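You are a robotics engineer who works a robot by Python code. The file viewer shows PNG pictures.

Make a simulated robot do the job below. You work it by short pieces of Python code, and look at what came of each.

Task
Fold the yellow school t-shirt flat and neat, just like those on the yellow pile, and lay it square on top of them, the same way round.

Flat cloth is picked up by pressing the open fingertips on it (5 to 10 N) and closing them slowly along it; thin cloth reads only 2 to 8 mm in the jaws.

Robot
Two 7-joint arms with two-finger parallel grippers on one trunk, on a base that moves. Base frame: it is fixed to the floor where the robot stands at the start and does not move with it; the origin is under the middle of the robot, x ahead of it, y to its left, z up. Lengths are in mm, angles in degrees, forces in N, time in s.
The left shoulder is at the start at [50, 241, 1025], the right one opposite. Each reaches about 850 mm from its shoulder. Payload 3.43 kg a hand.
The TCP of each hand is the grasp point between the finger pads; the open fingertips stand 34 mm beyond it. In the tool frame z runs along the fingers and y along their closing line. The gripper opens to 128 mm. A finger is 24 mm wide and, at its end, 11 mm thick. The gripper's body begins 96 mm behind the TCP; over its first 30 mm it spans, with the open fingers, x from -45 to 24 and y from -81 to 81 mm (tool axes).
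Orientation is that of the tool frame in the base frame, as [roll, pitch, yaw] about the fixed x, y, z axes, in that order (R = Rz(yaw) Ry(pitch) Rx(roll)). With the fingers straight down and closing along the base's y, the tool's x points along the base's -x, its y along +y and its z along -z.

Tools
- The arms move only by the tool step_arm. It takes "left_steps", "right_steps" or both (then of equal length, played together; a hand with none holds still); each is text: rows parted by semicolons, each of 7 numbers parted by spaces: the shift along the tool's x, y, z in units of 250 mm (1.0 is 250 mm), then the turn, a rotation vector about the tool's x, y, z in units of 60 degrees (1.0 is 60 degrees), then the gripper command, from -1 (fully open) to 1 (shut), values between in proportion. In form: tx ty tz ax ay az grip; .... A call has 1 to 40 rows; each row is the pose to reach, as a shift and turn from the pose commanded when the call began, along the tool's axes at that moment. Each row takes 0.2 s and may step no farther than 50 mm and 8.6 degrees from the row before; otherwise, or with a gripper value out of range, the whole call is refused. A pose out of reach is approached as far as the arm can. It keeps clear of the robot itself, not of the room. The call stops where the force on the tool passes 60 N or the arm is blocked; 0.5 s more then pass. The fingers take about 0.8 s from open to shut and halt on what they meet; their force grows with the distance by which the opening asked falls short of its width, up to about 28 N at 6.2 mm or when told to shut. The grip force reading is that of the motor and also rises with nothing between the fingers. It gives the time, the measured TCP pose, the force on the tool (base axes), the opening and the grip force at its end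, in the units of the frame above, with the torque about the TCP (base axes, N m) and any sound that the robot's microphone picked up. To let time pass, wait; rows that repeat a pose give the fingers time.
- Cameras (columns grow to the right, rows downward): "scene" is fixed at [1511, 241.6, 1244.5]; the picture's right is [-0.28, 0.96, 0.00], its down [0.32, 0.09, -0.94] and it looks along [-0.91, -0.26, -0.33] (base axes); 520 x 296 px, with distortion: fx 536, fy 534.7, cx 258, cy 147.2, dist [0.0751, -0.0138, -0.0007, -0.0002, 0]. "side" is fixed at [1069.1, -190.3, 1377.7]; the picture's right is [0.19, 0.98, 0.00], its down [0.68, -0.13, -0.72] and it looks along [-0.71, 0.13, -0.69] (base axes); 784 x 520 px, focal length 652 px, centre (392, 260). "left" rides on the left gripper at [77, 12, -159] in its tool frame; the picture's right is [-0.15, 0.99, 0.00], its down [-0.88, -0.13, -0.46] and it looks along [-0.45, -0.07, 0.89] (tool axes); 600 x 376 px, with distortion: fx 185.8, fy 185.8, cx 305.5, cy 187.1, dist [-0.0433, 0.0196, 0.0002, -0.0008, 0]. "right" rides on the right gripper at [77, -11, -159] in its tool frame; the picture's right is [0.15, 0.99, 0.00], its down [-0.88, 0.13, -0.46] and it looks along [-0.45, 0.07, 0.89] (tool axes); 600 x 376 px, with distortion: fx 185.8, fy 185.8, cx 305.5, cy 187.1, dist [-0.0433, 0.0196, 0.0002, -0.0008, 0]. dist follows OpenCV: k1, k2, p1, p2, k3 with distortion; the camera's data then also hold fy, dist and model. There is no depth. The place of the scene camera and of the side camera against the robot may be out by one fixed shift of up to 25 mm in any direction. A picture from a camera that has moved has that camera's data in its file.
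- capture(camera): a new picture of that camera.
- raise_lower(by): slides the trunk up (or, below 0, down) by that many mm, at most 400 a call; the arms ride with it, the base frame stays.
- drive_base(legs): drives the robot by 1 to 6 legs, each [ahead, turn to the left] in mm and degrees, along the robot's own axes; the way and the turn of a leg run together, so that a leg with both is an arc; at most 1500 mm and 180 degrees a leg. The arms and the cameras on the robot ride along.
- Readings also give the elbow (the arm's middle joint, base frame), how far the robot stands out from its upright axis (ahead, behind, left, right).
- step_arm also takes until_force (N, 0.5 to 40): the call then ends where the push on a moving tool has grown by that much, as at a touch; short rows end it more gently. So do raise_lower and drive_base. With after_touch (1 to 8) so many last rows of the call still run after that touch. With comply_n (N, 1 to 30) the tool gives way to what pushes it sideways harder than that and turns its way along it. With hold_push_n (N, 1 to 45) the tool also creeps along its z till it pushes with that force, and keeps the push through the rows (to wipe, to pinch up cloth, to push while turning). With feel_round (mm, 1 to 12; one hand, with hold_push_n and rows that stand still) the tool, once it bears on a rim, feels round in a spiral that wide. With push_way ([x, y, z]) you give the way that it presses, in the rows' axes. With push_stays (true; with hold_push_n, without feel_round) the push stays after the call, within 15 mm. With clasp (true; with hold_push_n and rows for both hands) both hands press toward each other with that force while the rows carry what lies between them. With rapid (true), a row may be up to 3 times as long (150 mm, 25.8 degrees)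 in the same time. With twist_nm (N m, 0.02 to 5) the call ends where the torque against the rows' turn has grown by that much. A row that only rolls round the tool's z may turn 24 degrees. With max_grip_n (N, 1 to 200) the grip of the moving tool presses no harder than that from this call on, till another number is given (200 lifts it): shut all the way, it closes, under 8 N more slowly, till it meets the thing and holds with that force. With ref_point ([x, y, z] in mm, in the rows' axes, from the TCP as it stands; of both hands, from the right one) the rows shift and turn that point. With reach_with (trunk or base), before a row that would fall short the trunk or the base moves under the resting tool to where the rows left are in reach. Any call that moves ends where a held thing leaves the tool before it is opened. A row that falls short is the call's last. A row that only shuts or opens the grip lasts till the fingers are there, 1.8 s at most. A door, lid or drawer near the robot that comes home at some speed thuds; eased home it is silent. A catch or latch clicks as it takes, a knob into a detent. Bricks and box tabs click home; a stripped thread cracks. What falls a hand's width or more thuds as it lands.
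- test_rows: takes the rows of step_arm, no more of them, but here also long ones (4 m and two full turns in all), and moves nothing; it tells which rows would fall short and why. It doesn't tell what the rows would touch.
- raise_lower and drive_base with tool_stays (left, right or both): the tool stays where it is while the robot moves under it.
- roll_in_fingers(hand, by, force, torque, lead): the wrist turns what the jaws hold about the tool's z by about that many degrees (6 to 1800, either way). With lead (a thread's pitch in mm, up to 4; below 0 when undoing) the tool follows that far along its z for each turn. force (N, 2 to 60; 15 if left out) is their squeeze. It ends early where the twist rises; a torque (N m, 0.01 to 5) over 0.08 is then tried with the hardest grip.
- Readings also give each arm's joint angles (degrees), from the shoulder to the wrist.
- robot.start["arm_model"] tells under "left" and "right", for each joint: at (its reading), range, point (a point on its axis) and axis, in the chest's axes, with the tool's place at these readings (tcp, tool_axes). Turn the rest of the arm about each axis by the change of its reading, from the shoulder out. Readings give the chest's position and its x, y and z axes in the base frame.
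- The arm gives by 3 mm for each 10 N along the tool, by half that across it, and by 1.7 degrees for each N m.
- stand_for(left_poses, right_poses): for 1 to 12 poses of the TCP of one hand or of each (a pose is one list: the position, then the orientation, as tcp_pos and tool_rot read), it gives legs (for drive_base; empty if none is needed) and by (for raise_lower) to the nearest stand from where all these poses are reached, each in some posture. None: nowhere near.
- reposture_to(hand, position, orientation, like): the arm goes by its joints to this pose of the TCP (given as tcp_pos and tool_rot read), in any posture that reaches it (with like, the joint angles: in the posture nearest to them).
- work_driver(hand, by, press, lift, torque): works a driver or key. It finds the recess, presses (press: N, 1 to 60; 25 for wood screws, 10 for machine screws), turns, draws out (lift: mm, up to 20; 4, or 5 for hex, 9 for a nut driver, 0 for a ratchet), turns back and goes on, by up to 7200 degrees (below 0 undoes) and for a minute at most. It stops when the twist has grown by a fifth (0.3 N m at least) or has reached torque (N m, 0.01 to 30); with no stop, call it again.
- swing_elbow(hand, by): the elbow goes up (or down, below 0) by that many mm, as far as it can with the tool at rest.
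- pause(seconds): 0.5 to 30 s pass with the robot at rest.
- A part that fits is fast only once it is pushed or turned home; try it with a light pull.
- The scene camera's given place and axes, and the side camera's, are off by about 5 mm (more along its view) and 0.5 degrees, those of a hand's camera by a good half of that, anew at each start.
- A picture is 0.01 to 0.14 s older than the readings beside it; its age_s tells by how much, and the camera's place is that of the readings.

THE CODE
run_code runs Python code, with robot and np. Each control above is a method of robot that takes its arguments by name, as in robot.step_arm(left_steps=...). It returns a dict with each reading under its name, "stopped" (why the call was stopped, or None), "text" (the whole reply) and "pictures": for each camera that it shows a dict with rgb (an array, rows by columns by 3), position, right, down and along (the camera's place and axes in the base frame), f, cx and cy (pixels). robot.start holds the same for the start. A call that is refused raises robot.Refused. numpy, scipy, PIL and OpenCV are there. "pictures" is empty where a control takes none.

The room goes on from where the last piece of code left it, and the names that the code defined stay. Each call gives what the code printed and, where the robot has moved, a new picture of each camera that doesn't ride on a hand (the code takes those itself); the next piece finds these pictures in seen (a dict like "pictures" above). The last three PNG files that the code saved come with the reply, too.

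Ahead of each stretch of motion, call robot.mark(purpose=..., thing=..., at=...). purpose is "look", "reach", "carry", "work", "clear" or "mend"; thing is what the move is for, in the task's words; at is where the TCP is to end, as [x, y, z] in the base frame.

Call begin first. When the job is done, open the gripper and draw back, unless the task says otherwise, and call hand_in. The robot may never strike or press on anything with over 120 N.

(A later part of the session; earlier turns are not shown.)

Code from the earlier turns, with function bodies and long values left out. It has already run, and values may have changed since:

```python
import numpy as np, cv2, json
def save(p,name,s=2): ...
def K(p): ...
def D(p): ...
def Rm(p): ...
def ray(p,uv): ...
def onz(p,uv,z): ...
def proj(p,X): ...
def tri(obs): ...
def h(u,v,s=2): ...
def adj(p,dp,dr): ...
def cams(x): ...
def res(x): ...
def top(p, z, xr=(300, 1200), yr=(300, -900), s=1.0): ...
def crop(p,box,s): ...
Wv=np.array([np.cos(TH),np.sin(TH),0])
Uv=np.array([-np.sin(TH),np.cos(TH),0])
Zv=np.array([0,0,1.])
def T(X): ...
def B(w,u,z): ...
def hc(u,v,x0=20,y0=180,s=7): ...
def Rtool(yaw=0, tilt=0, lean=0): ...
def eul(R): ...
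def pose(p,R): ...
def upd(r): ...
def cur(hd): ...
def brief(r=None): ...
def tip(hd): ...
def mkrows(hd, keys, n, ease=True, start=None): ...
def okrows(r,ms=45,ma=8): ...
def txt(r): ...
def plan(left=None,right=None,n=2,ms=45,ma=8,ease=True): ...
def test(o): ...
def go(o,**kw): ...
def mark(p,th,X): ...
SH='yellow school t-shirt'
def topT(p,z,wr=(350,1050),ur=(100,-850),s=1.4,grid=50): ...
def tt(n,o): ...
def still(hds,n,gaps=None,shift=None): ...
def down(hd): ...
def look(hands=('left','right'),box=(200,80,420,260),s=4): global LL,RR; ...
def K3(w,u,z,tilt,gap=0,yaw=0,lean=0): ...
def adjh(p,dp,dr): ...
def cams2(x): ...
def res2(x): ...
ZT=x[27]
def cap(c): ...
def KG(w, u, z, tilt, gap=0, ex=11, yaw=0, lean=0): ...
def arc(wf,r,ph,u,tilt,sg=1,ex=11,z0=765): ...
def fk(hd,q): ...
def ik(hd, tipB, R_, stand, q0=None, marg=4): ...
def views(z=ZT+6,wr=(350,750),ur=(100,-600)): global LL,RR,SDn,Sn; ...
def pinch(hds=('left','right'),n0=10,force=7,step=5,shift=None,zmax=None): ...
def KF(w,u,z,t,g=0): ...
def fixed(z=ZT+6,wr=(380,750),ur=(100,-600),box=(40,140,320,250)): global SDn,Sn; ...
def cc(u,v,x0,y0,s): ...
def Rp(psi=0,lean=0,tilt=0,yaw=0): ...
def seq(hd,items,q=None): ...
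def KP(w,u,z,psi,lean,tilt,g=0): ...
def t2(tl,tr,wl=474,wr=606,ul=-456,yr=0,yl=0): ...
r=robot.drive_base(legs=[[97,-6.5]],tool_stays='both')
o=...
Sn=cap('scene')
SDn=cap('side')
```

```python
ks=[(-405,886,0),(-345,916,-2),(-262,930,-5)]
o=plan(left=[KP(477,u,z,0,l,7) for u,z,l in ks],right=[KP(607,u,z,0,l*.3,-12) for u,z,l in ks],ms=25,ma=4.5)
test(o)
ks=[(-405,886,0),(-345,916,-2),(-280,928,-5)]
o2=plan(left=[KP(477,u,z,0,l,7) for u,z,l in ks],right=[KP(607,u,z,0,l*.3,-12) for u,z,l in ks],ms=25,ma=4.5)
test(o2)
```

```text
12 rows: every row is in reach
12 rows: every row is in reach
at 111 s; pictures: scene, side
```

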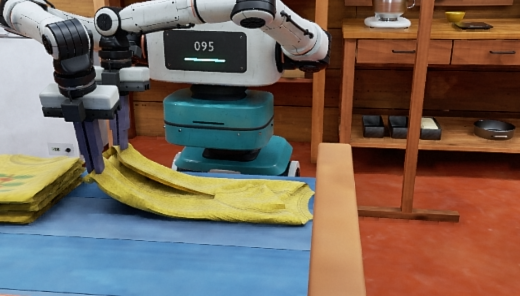

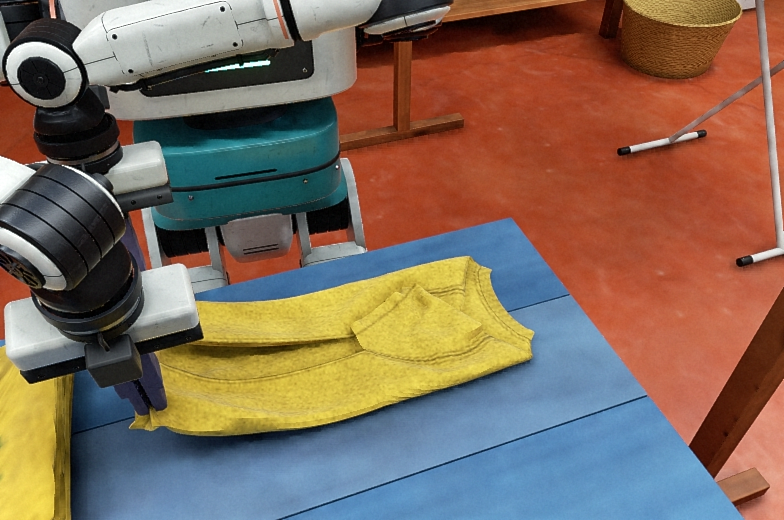

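```python
ks=[(-405,886,-2),(-345,916,-7),(-262,930,-13)]
o=plan(left=[KP(477,u,z,0,l,7) for u,z,l in ks],right=[KP(607,u,z,0,l*.1,-12) for u,z,l in ks],ms=25,ma=4.5)
test(o)
mark('work',SH,B(473,-254,963));go(o)
fixed(box=(60,90,340,240))
for hdg in (35,40,45):
  print(hdg,ik('left',tip('left'),cur('left')[1],(150,-277,hdg,1025)),ik('right',B(608,-80,797),Rp(0,-28,-12),(150,-277,hdg,1025)))
```

```text
12 rows: every row is in reach
t 114.0 stopped None base [ 150.8 -276.9    0. ] 3.6 chest z 1025.4
left tip [ 477.3 -261.7  930. ] z [ 0.12 -0.22 -0.97] F [-0.9, -2.8, -0.1] gap 3.3 gf 28.2 elb [ 463.    97.4 1169. ] q [122.2, 34.4, -87.2, 124.0, -64.9, 80.3, -82.0]
right tip [ 606.8 -262.3  929.8] z [-0.21 -0.01 -0.98] F [0.8, -1.3, -0.8] gap 3.7 gf 28.4 elb [ 453.3 -470.1 1149. ] q [114.9, -10.5, -100.9, 44.9, -53.2, 105.2, -129.0]
35 (np.float64(0.0), array([ 117.,   -6.,  -82.,   92.,  -65.,   79., -113.]), array([ 305.,   64., 1164.])) (np.float64(0.0), array([ 100.,   -6., -120.,   35.,  -56.,  111., -106.]), array([ 550., -232., 1068.]))
40 (np.float64(0.0), array([ 117.,  -11.,  -81.,   89.,  -64.,   79., -117.]), array([ 288.,   54., 1162.])) (np.float64(0.0), array([ 103.,    5., -119.,   49.,  -55.,  108.,  -99.]), array([ 583., -241., 1083.]))
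45 (np.float64(0.0), array([ 119.,  -15.,  -82.,   85.,  -62.,   78., -122.]), array([ 267.,   40., 1168.])) (np.float64(0.0), array([ 106.,   14., -122.,   59.,  -53.,  104.,  -95.]), array([ 607., -243., 1097.]))
at 114 s; pictures: scene, side, sd.png, c.png
```

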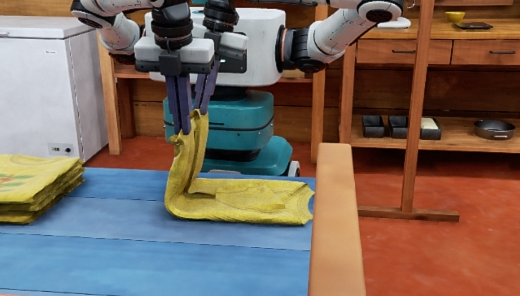

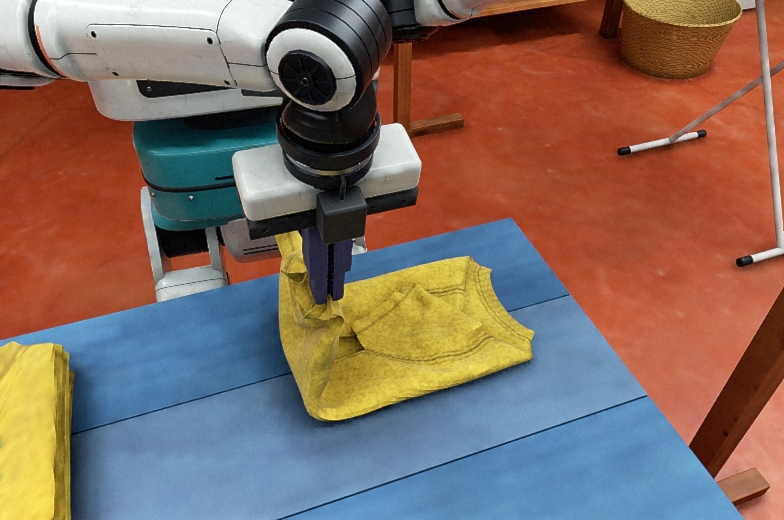

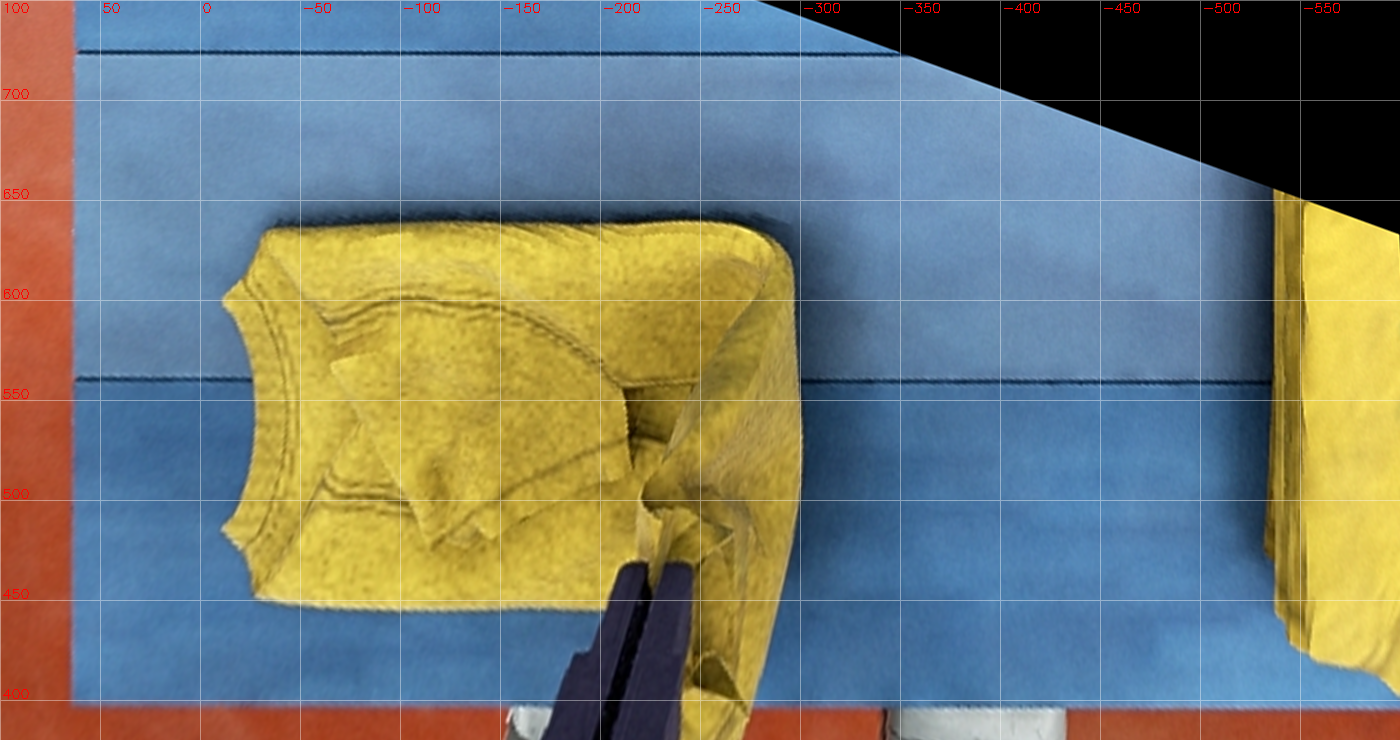

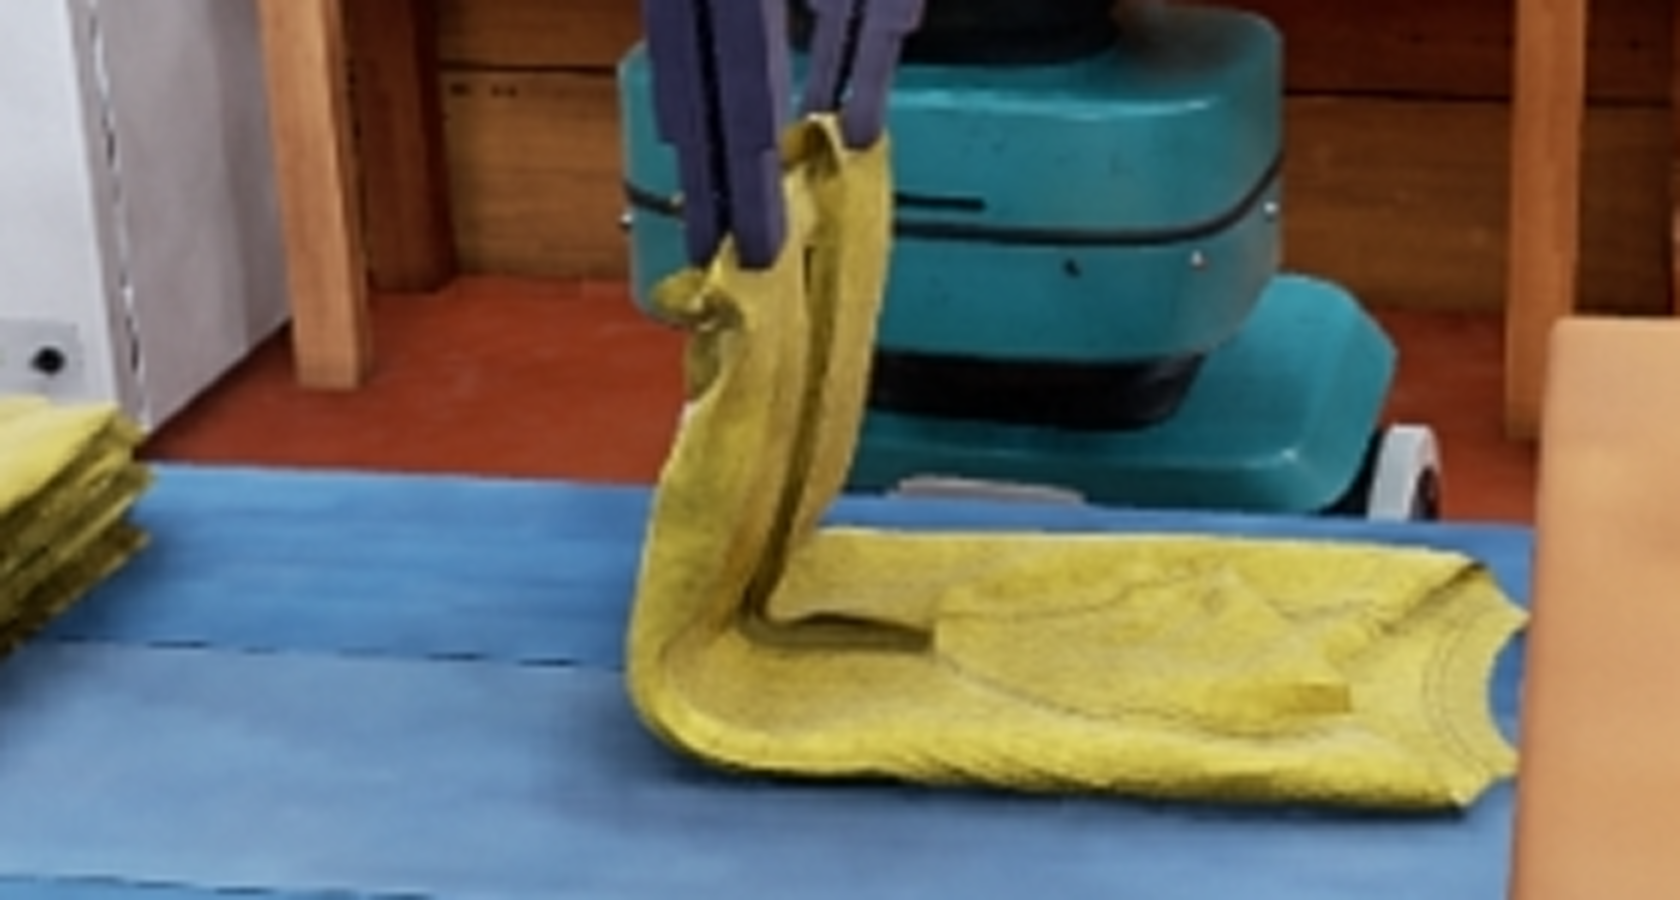

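```python
mark('work',SH,cur('left')[0])
r=robot.drive_base(legs=[[0,45]],tool_stays='both');brief(r)
ks=[(-205,912,-22,-10),(-150,878,-31,-18),(-112,838,-39,-25),(-92,806,-45,-30)]
o=plan(left=[KP(477,u,z,0,l,7) for u,z,l,l2 in ks],right=[KP(608,u,z,0,l2,-12) for u,z,l,l2 in ks],ms=25,ma=4.5)
test(o)
```

```text
t 121.4 stopped None base [ 147.4 -269.1    0. ] 48.4 chest z 1025.4
left tip [ 477.3 -263.1  929.5] z [ 0.12 -0.22 -0.97] F [0.9, -1.3, -0.5] gap 3.3 gf 28.2 elb [ 293.5   55.3 1160. ] q [116.0, -11.0, -81.0, 87.9, -64.9, 79.6, -116.5]
right tip [ 607.3 -263.9  929.6] z [-0.21 -0.02 -0.98] F [0.1, 1.8, -0.3] gap 3.7 gf 28.3 elb [ 602.4 -547.3 1136. ] q [132.8, 59.8, -112.6, 104.8, -54.3, 102.1, -95.7]
15 rows: every row is in reach
at 121 s; pictures: scene, side
```

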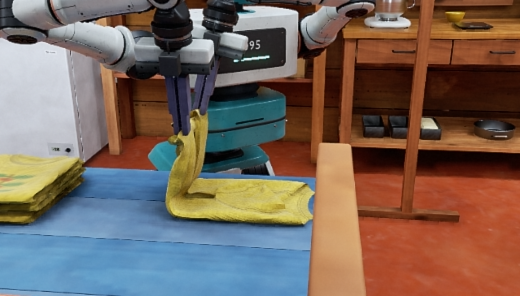

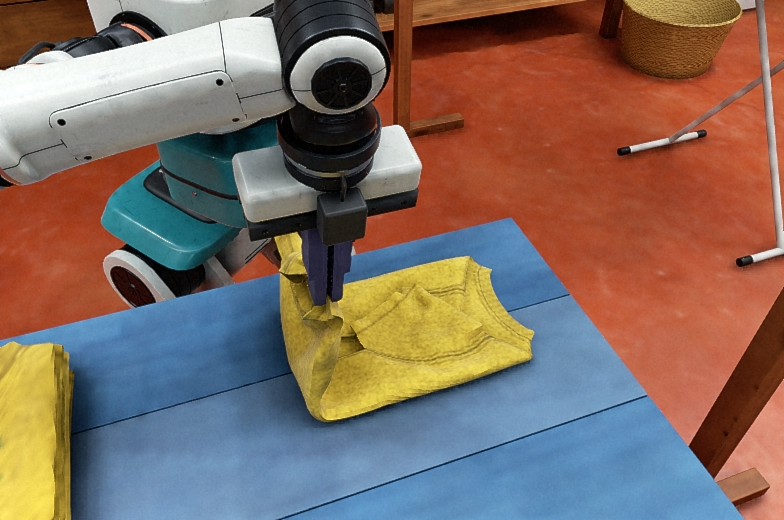

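```python
mark('work',SH,B(473,-68,830));go(o)
LL,RR=cap('left'),cap('right')
fixed(z=ZT+10,wr=(400,700),ur=(50,-350),box=(130,130,330,240));save(topT(SDn,ZT+10,(400,700),(50,-350),3,25),'sd.png',1)
save(np.hstack([crop(LL,(130,40,470,280),2.5),crop(RR,(130,40,470,280),2.5)]),'h.png',1)
```

```text
t 124.9 stopped None base [ 147.4 -269.1    0. ] 48.4 chest z 1025.0
left tip [476.9 -92.1 806.4] z [ 0.12 -0.7  -0.7 ] F [1.1, -2.2, -1.6] gap 3.3 gf 28.1 elb [171.9 222.2 975. ] q [79.2, 28.1, -81.2, 96.6, -62.1, 67.6, -154.7]
right tip [608.1 -92.1 806.5] z [-0.21 -0.49 -0.85] F [1.1, -1.3, 1.2] gap 3.7 gf 27.4 elb [ 580.1 -244.2 1086. ] q [103.0, 4.9, -119.0, 49.3, -55.9, 110.2, -99.4]
at 125 s; pictures: scene, side, c.png, sd.png, h.png
```

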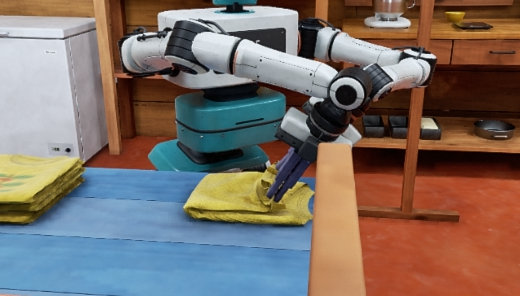

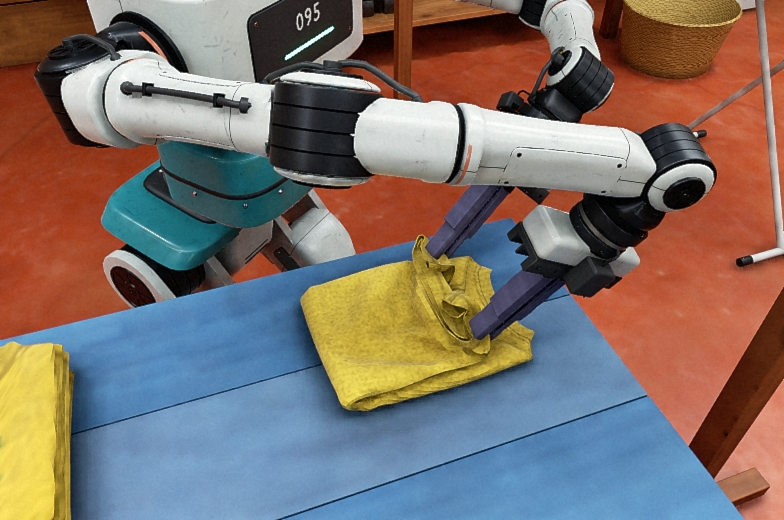

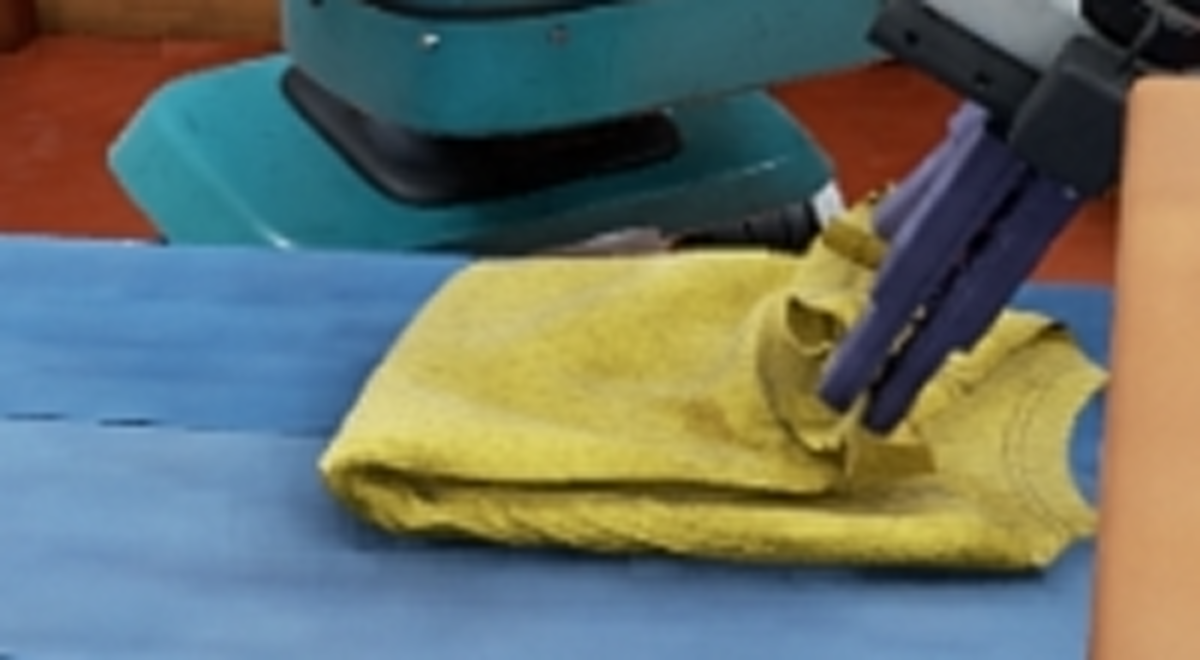

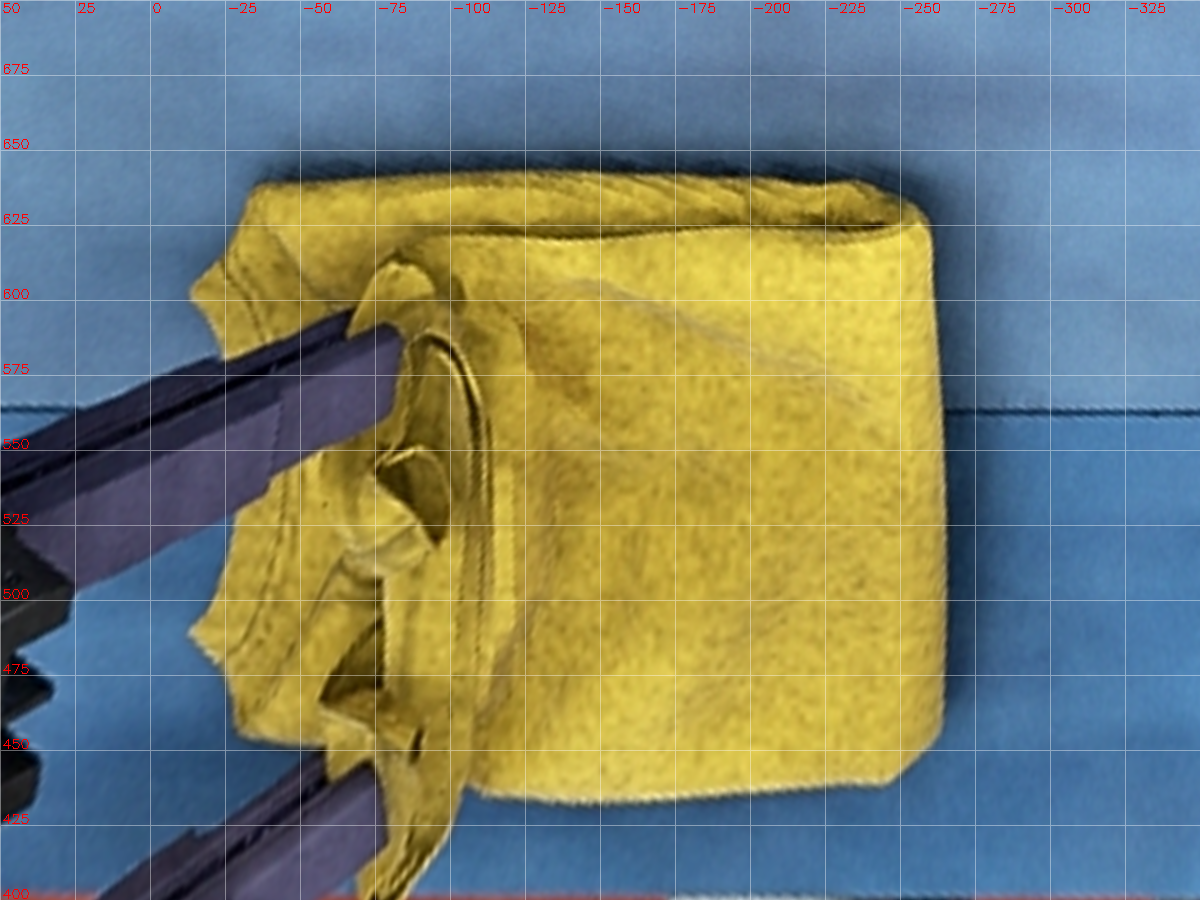

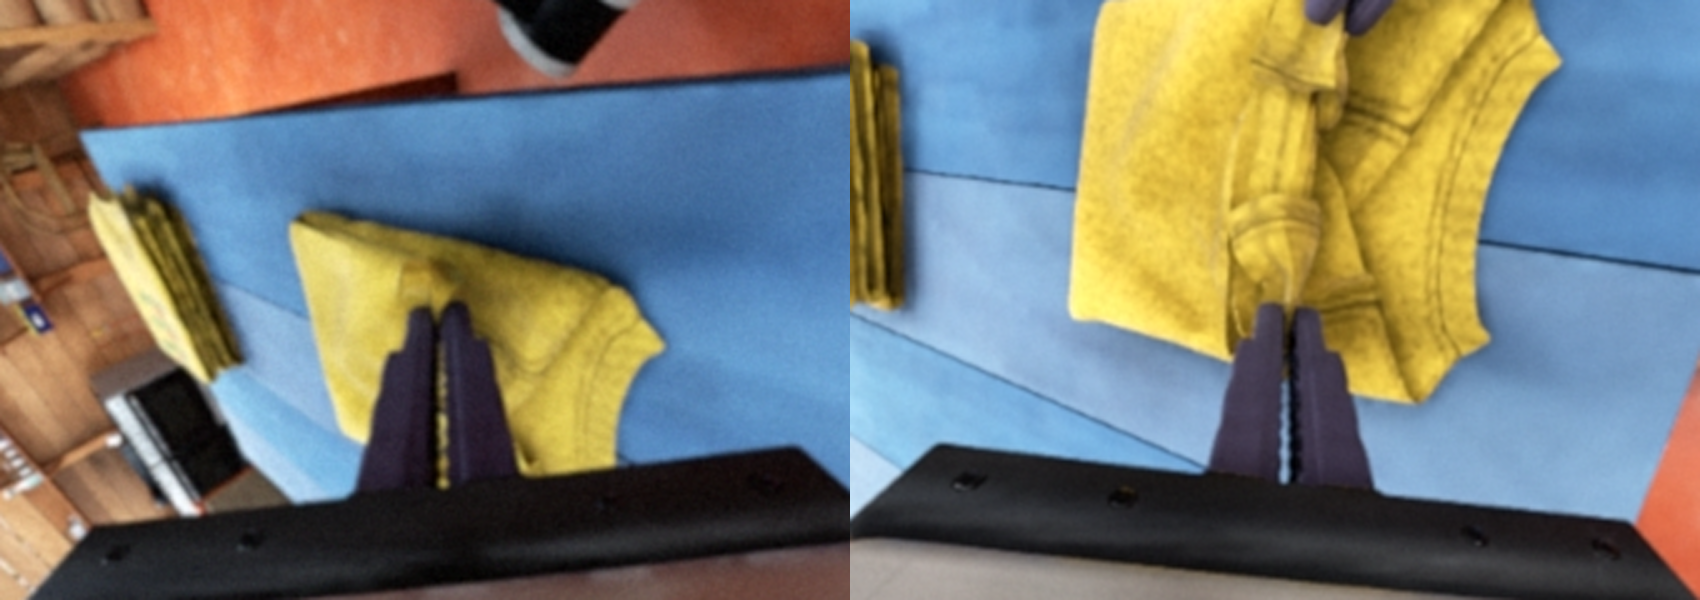

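```python
o=plan(left=[KP(477,-83,797,0,-50,7)],right=[KP(608,-83,797,0,-32,-12)],n=4,ms=10,ma=3)
test(o)
mark('work',SH,B(473,-57,819));go(o)
o=plan(left=[KP(477,-81,802,0,-50,7,26),KP(477,-62,812,0,-44,7,40),KP(477,-35,845,0,-25,7,46)],right=[KP(608,-82,800,0,-31,-12,26),KP(608,-62,810,0,-24,-12,40),KP(608,-35,845,0,-10,-12,46)],n=10,ms=20,ma=4.5)
test(o)
```

```text
4 rows: every row is in reach
t 126.3 stopped None base [ 147.4 -269.1    0. ] 48.4 chest z 1025.0
left tip [477.2 -83.3 796.5] z [ 0.12 -0.76 -0.64] F [0.7, -2.4, -1.6] gap 3.3 gf 28.2 elb [161.7 221.9 955. ] q [74.7, 29.4, -79.5, 93.1, -58.5, 68.2, -161.0]
right tip [607.9 -83.4 796.2] z [-0.21 -0.52 -0.83] F [-0.1, -0.6, 0.3] gap 3.7 gf 28.0 elb [ 568.2 -225.  1070. ] q [100.2, 0.7, -119.9, 42.2, -56.7, 112.2, -101.5]
14 rows: every row is in reach
at 126 s; pictures: scene, side
```

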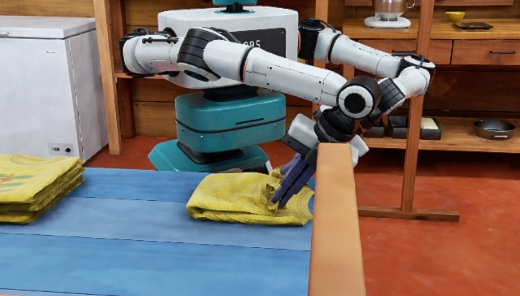

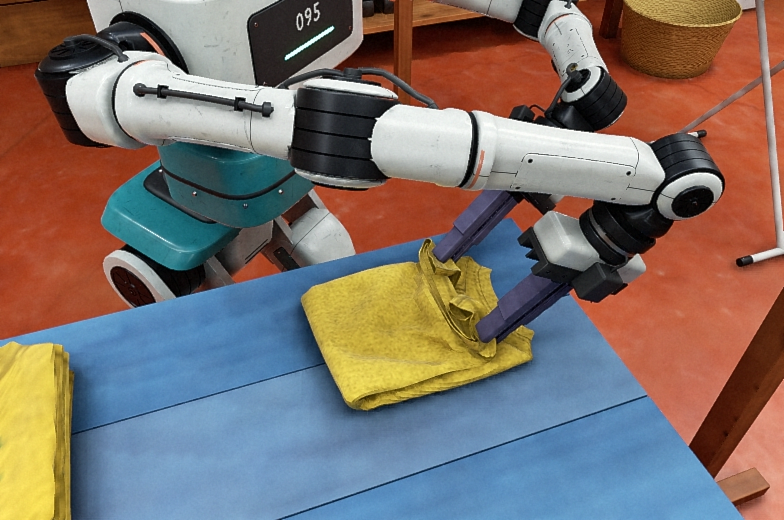

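```python
mark('clear',SH,B(473,-21,876));go(o)
def bundle():
    global LL,RR
    LL,RR=cap('left'),cap('right')
    fixed(box=(150,140,330,240));save(crop(SDn,(280,220,560,430),5),'sd.png',1)
    save(np.hstack([crop(LL,(130,40,470,280),2.5),crop(RR,(130,20,470,260),2.5)]),'h.png',1)
bundle()
```

```text
t 129.8 stopped None base [ 147.4 -269.1    0. ] 48.4 chest z 1026.0
left tip [477.1 -34.4 844.9] z [ 0.13 -0.42 -0.9 ] F [-0.1, -1.7, -1.0] gap 46.2 gf 0.2 elb [ 181.8  220.5 1043. ] q [93.0, 26.6, -82.7, 97.4, -69.2, 78.5, -146.5]
right tip [608.3 -34.3 845.4] z [-0.21 -0.17 -0.96] F [-0.6, 0.0, -1.6] gap 46.2 gf 0.0 elb [ 593.3 -280.  1122. ] q [109.7, 11.6, -113.3, 57.6, -53.4, 97.1, -98.9]
at 130 s; pictures: scene, side, c.png, sd.png, h.png
```

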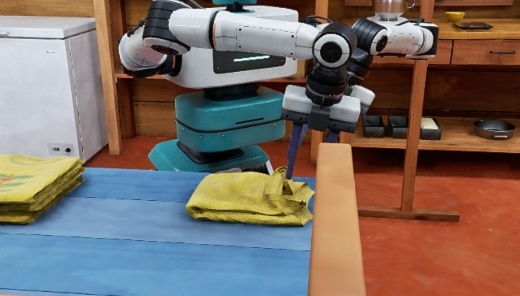

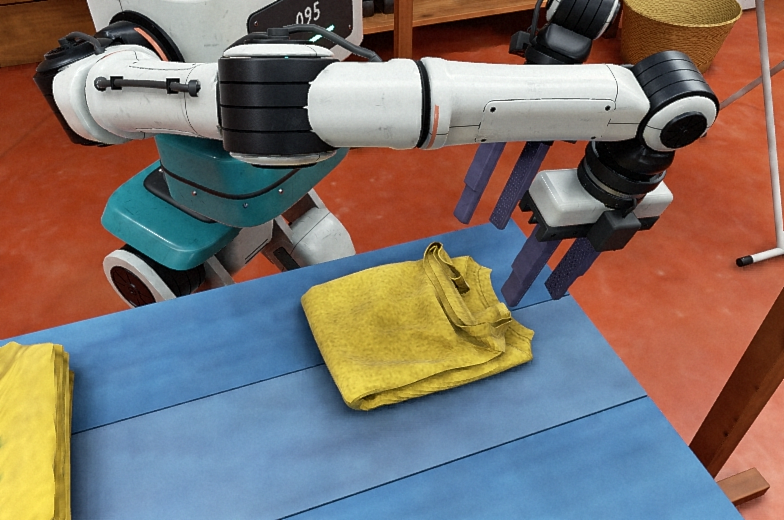

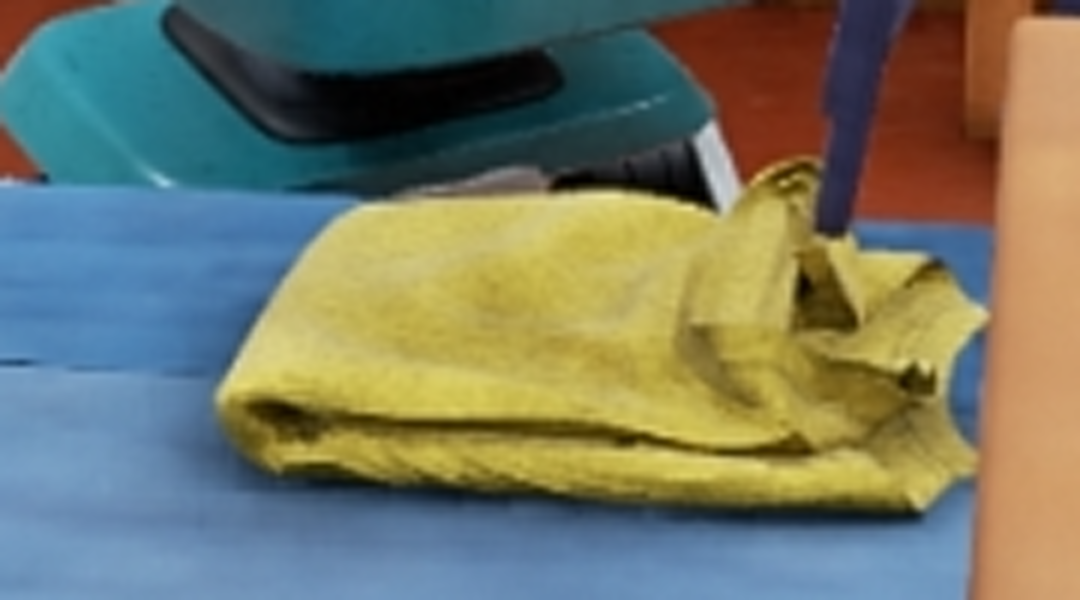

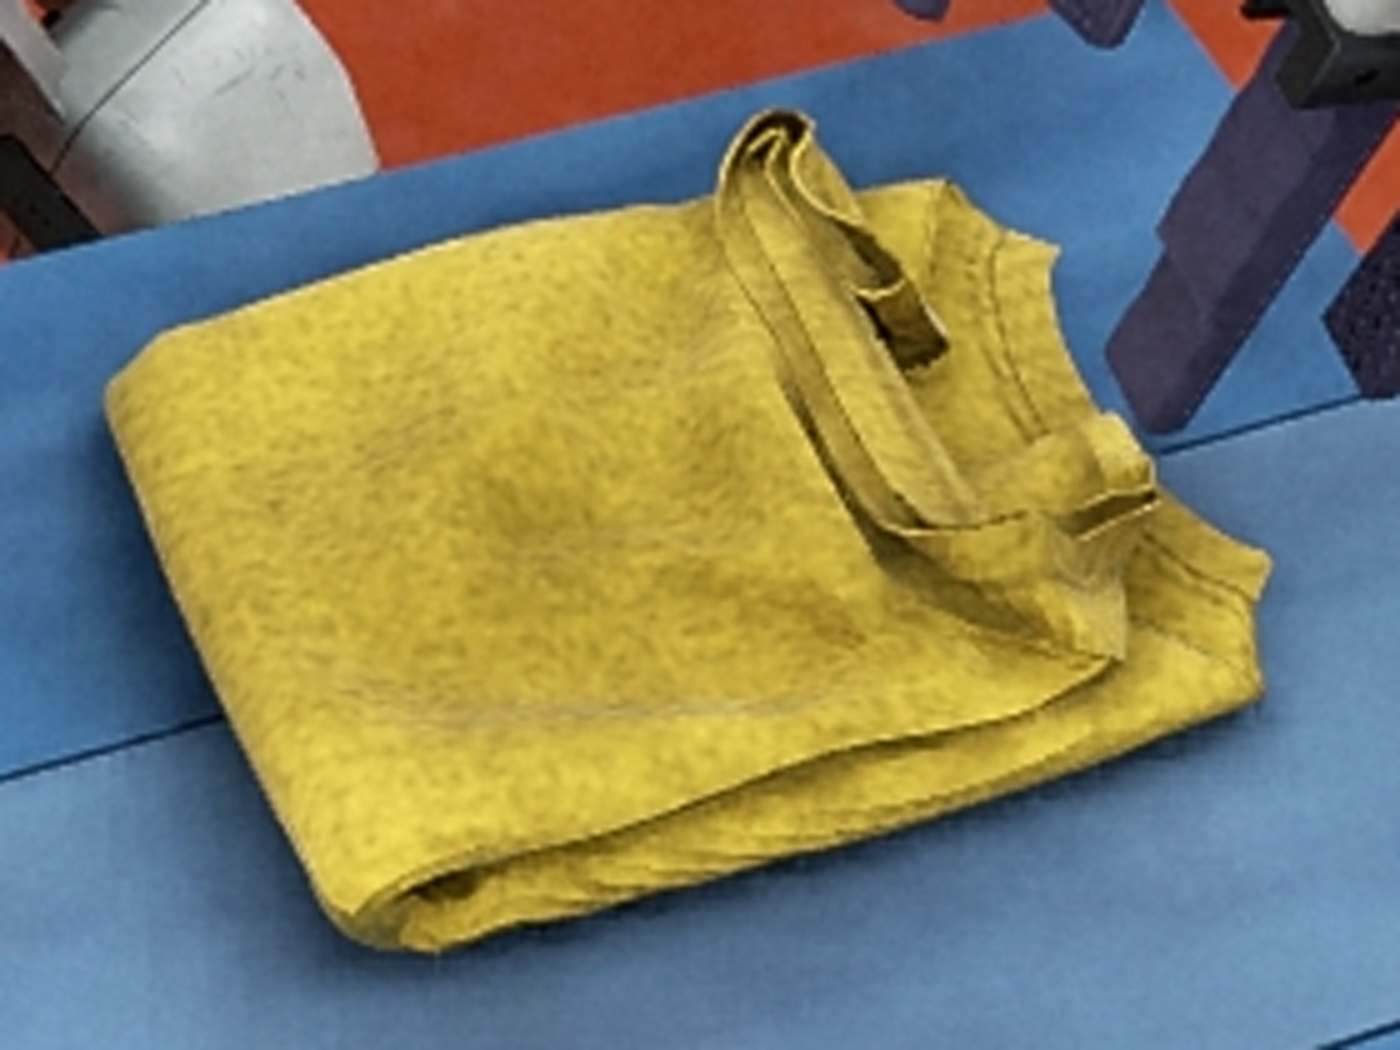

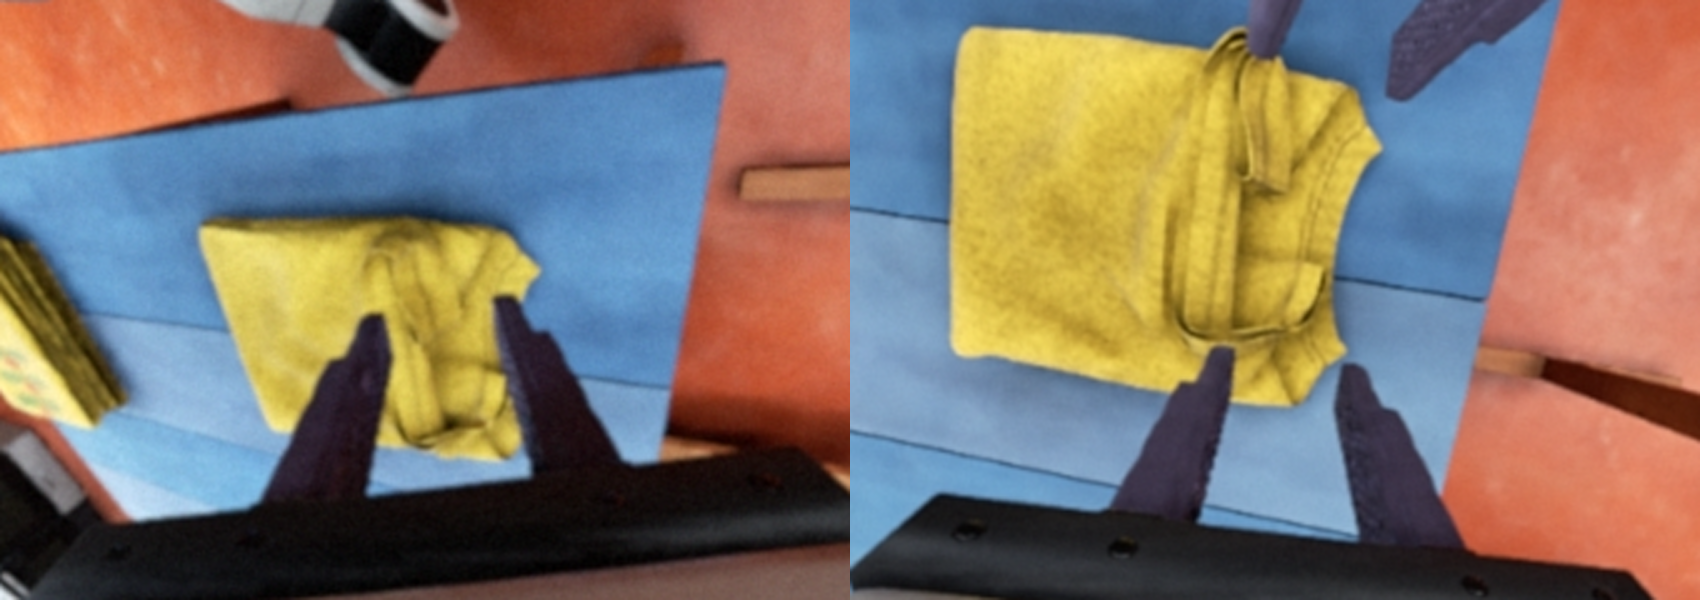

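```python
Lc=lambda u,v:cc(u,v,130,40,2.5);Rc_=lambda u,v:cc(u-850,v,130,20,2.5);Dc=lambda u,v:cc(u,v,280,220,5);Sc=lambda u,v:cc(u,v,150,140,6)
tt('near top',[(RR,Rc_(1235,28)),(SDn,Dc(775,110)),(Sn,Sc(800,158))])
tt('near flap corner',[(RR,Rc_(1247,178)),(SDn,Dc(860,292)),(Sn,Sc(805,250))])
tt('hem mid far',[(RR,Rc_(1180,322)),(SDn,Dc(885,532)),(Sn,Sc(692,325))])
tt('far flap corner',[(RR,Rc_(1326,266)),(SDn,Dc(1115,412))])
# dense height by plane sweep
def hmap(views_,wr=(430,660),ur=(10,-290),zs=np.arange(758,832,1.5),s=1.0,win=13):
    ws=np.arange(wr[1],wr[0],-1/s);us=np.arange(ur[0],ur[1],-1/s);U_,W_=np.meshgrid(us,ws);cost=[]
    G=[]
    for p in views_:
        g=np.log(p['rgb'].astype(np.float32).mean(2)+10);G.append(g)
    for z in zs:
        X=W_.reshape(-1,1)*Wv+U_.reshape(-1,1)*Uv+z*Zv;I=[]
        for p,g in zip(views_,G):
            uv=proj(p,X).astype(np.float32);a=cv2.remap(g,uv[:,0].reshape(W_.shape),uv[:,1].reshape(W_.shape),cv2.INTER_LINEAR)
            a=cv2.GaussianBlur(a,(0,0),1.0)-cv2.GaussianBlur(a,(0,0),5);I.append(a/np.sqrt(cv2.GaussianBlur(a*a,(0,0),win/2)+1e-6))
        cost.append(sum(cv2.GaussianBlur(I[i]*I[j],(0,0),win/2) for i in range(len(I)) for j in range(i)))
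    cost=np.array(cost);return ws,us,zs[cost.argmax(0)],cost.max(0)
ws,us,H,Q=hmap([RR,SDn])
np.set_printoptions(linewidth=220)
print('   ',us[5::15].astype(int))
for i in range(10,len(ws),15): print(int(ws[i]),H[i,5::15].round().astype(int))
save(np.hstack([topT(RR,795,(420,670),(20,-200),4,25),topT(SDn,795,(420,670),(20,-200),4,25)]),'t.png',1)
```

```text
near top [456.6 -83.6 811.7] [array([1.7, 1.1]), array([-1. ,  0.7]), array([-0.3, -0.7])]
near flap corner [513.2 -78.2 797.1] [array([-1.5, -2.6]), array([3.2, 0.8]), array([-0.7,  0.4])]
hem mid far [ 591.8 -107.   802.7] [array([-2.9, -2.6]), array([3.7, 1.4]), array([0.2, 0.4])]
far flap corner [552.5 -29.5 776.7] [array([-0.1, -0.1]), array([0.1, 0.1])]
    [   5  -10  -25  -40  -55  -70  -85 -100 -115 -130 -145 -160 -175 -190 -205 -220 -235 -250 -265 -280]
650 [764 766 767 772 772 772 770 762 794 772 772 772 772 772 772 773 809 791 802 812]
635 [832 774 762 790 772 816 785 784 794 796 796 796 792 791 791 773 792 791 790 785]
620 [806 804 766 809 774 785 821 782 791 809 794 766 828 758 827 760 764 790 790 788]
605 [773 766 767 768 778 784 832 784 770 796 815 820 792 786 798 798 808 788 788 824]
590 [802 766 767 820 794 762 761 826 800 797 796 785 785 785 786 790 806 786 786 806]
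575 [832 766 785 786 785 812 758 800 802 792 794 788 788 770 786 788 790 786 785 785]
560 [762 762 780 782 776 788 790 767 802 802 797 788 788 790 792 790 790 802 784 762]
545 [832 782 779 802 774 788 776 800 803 830 788 786 788 790 794 792 791 782 782 780]
530 [832 784 764 766 766 790 791 802 803 832 791 803 794 794 794 790 790 826 780 779]
515 [788 766 764 766 816 808 810 802 800 800 791 803 797 794 790 788 788 824 779 791]
500 [788 764 766 826 766 791 766 802 800 800 790 800 798 791 788 786 786 788 779 778]
485 [832 766 767 768 772 792 803 800 800 788 792 800 796 790 788 788 788 758 778 776]
470 [826 766 767 776 772 791 802 803 788 794 797 798 758 791 774 788 788 782 776 812]
455 [768 772 774 776 778 758 810 766 788 791 792 792 792 792 790 788 785 782 774 773]
440 [760 788 821 820 818 786 758 798 791 790 790 790 788 788 786 785 782 794 804 806]
at 130 s; pictures: t.png
```

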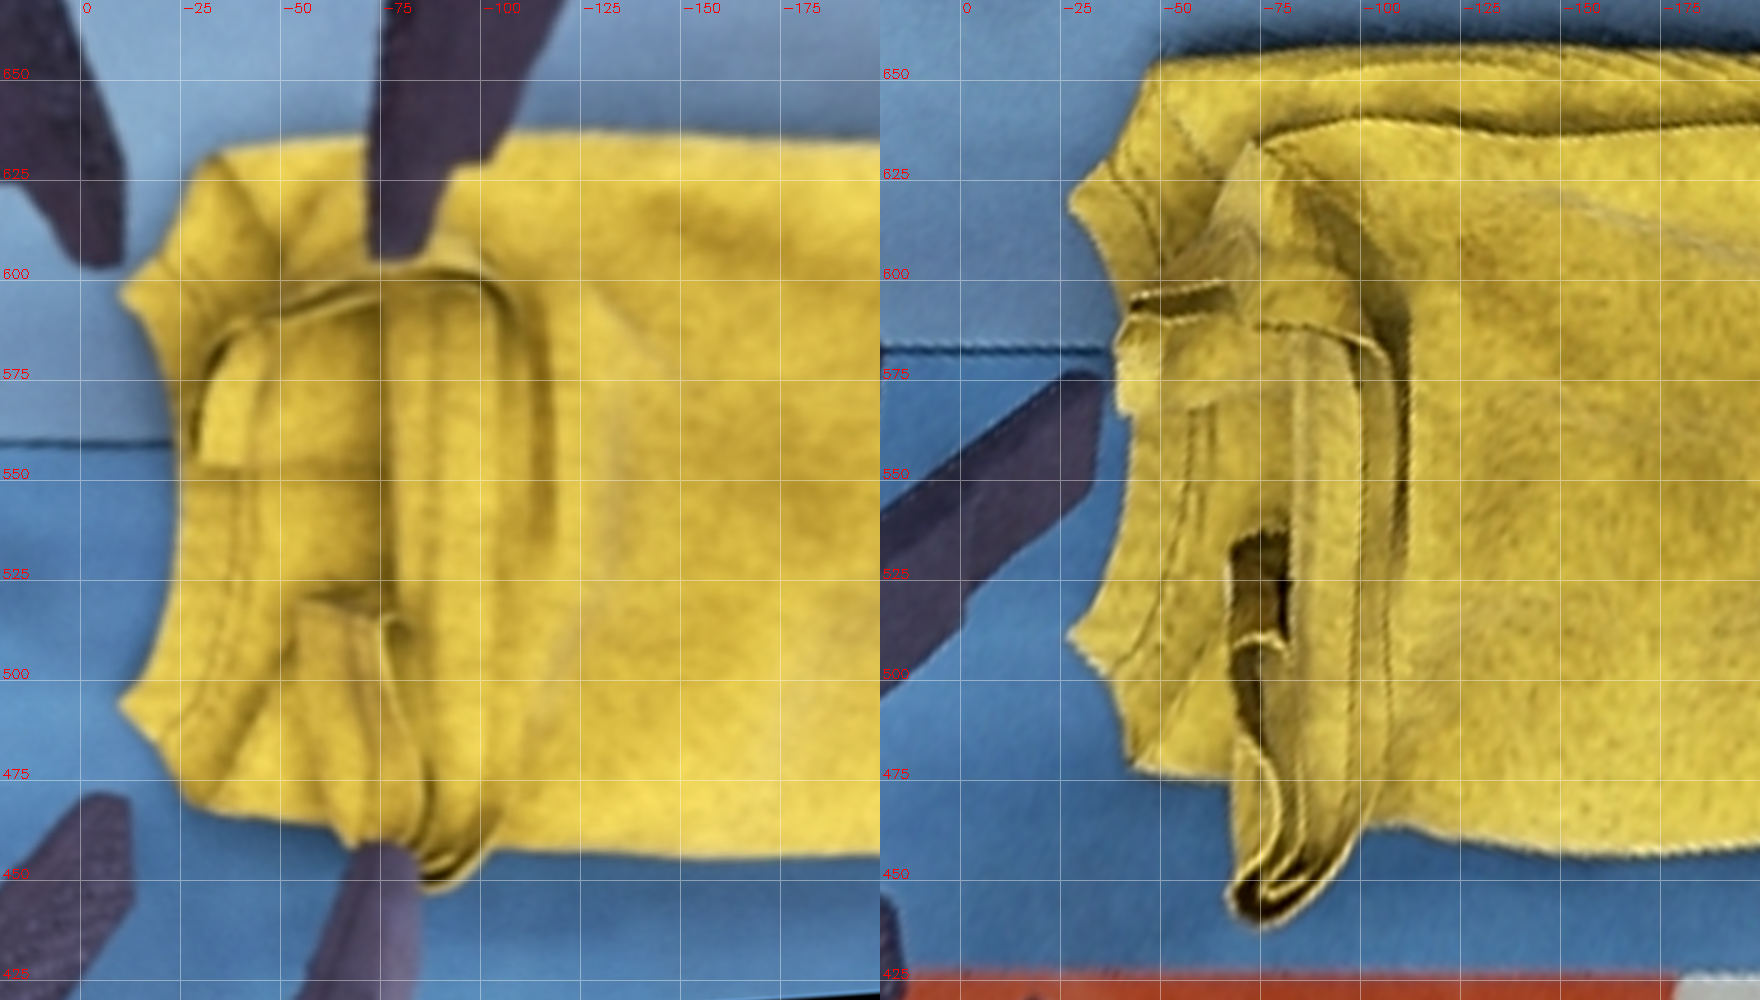

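```python
kl=[(-90,836,-10,20),(-128,818,0,3),(-128,796,0,3),(-100,794,0,3),(-70,790,-4,3),(-42,785,-8,3),(-16,783,-10,3),(-12,825,-5,3)]
kr=[(-90,836,-4,20),(-130,820,0,3),(-130,800,0,3),(-104,797,0,3),(-72,792,-3,3),(-42,787,-6,3),(-16,785,-8,3),(-12,825,-4,3)]
o=plan(left=[KP(475,u,z,0,l,7,g) for u,z,l,g in kl],right=[KP(597,u,z,0,l,-12,g) for u,z,l,g in kr],ms=24,ma=5)
test(o)
mark('mend',SH,B(471,-9,859));go(o);bundle()
```

```text
22 rows: every row is in reach
t 134.7 stopped None base [ 147.4 -269.1    0. ] 48.4 chest z 1025.4
left tip [475.  -12.2 825.3] z [ 0.12 -0.09 -0.99] F [1.5, -1.2, 0.3] gap 2.6 gf 0.1 elb [ 206.3  198.1 1090. ] q [102.7, 20.2, -92.4, 101.6, -79.0, 80.9, -137.6]
right tip [597.  -12.1 825.3] z [-0.21 -0.07 -0.98] F [0.3, 0.1, -0.7] gap 2.2 gf 0.0 elb [ 601.2 -287.4 1112. ] q [107.7, 13.7, -110.7, 62.6, -55.6, 89.8, -97.0]
at 135 s; pictures: scene, side, c.png, sd.png, h.png
```

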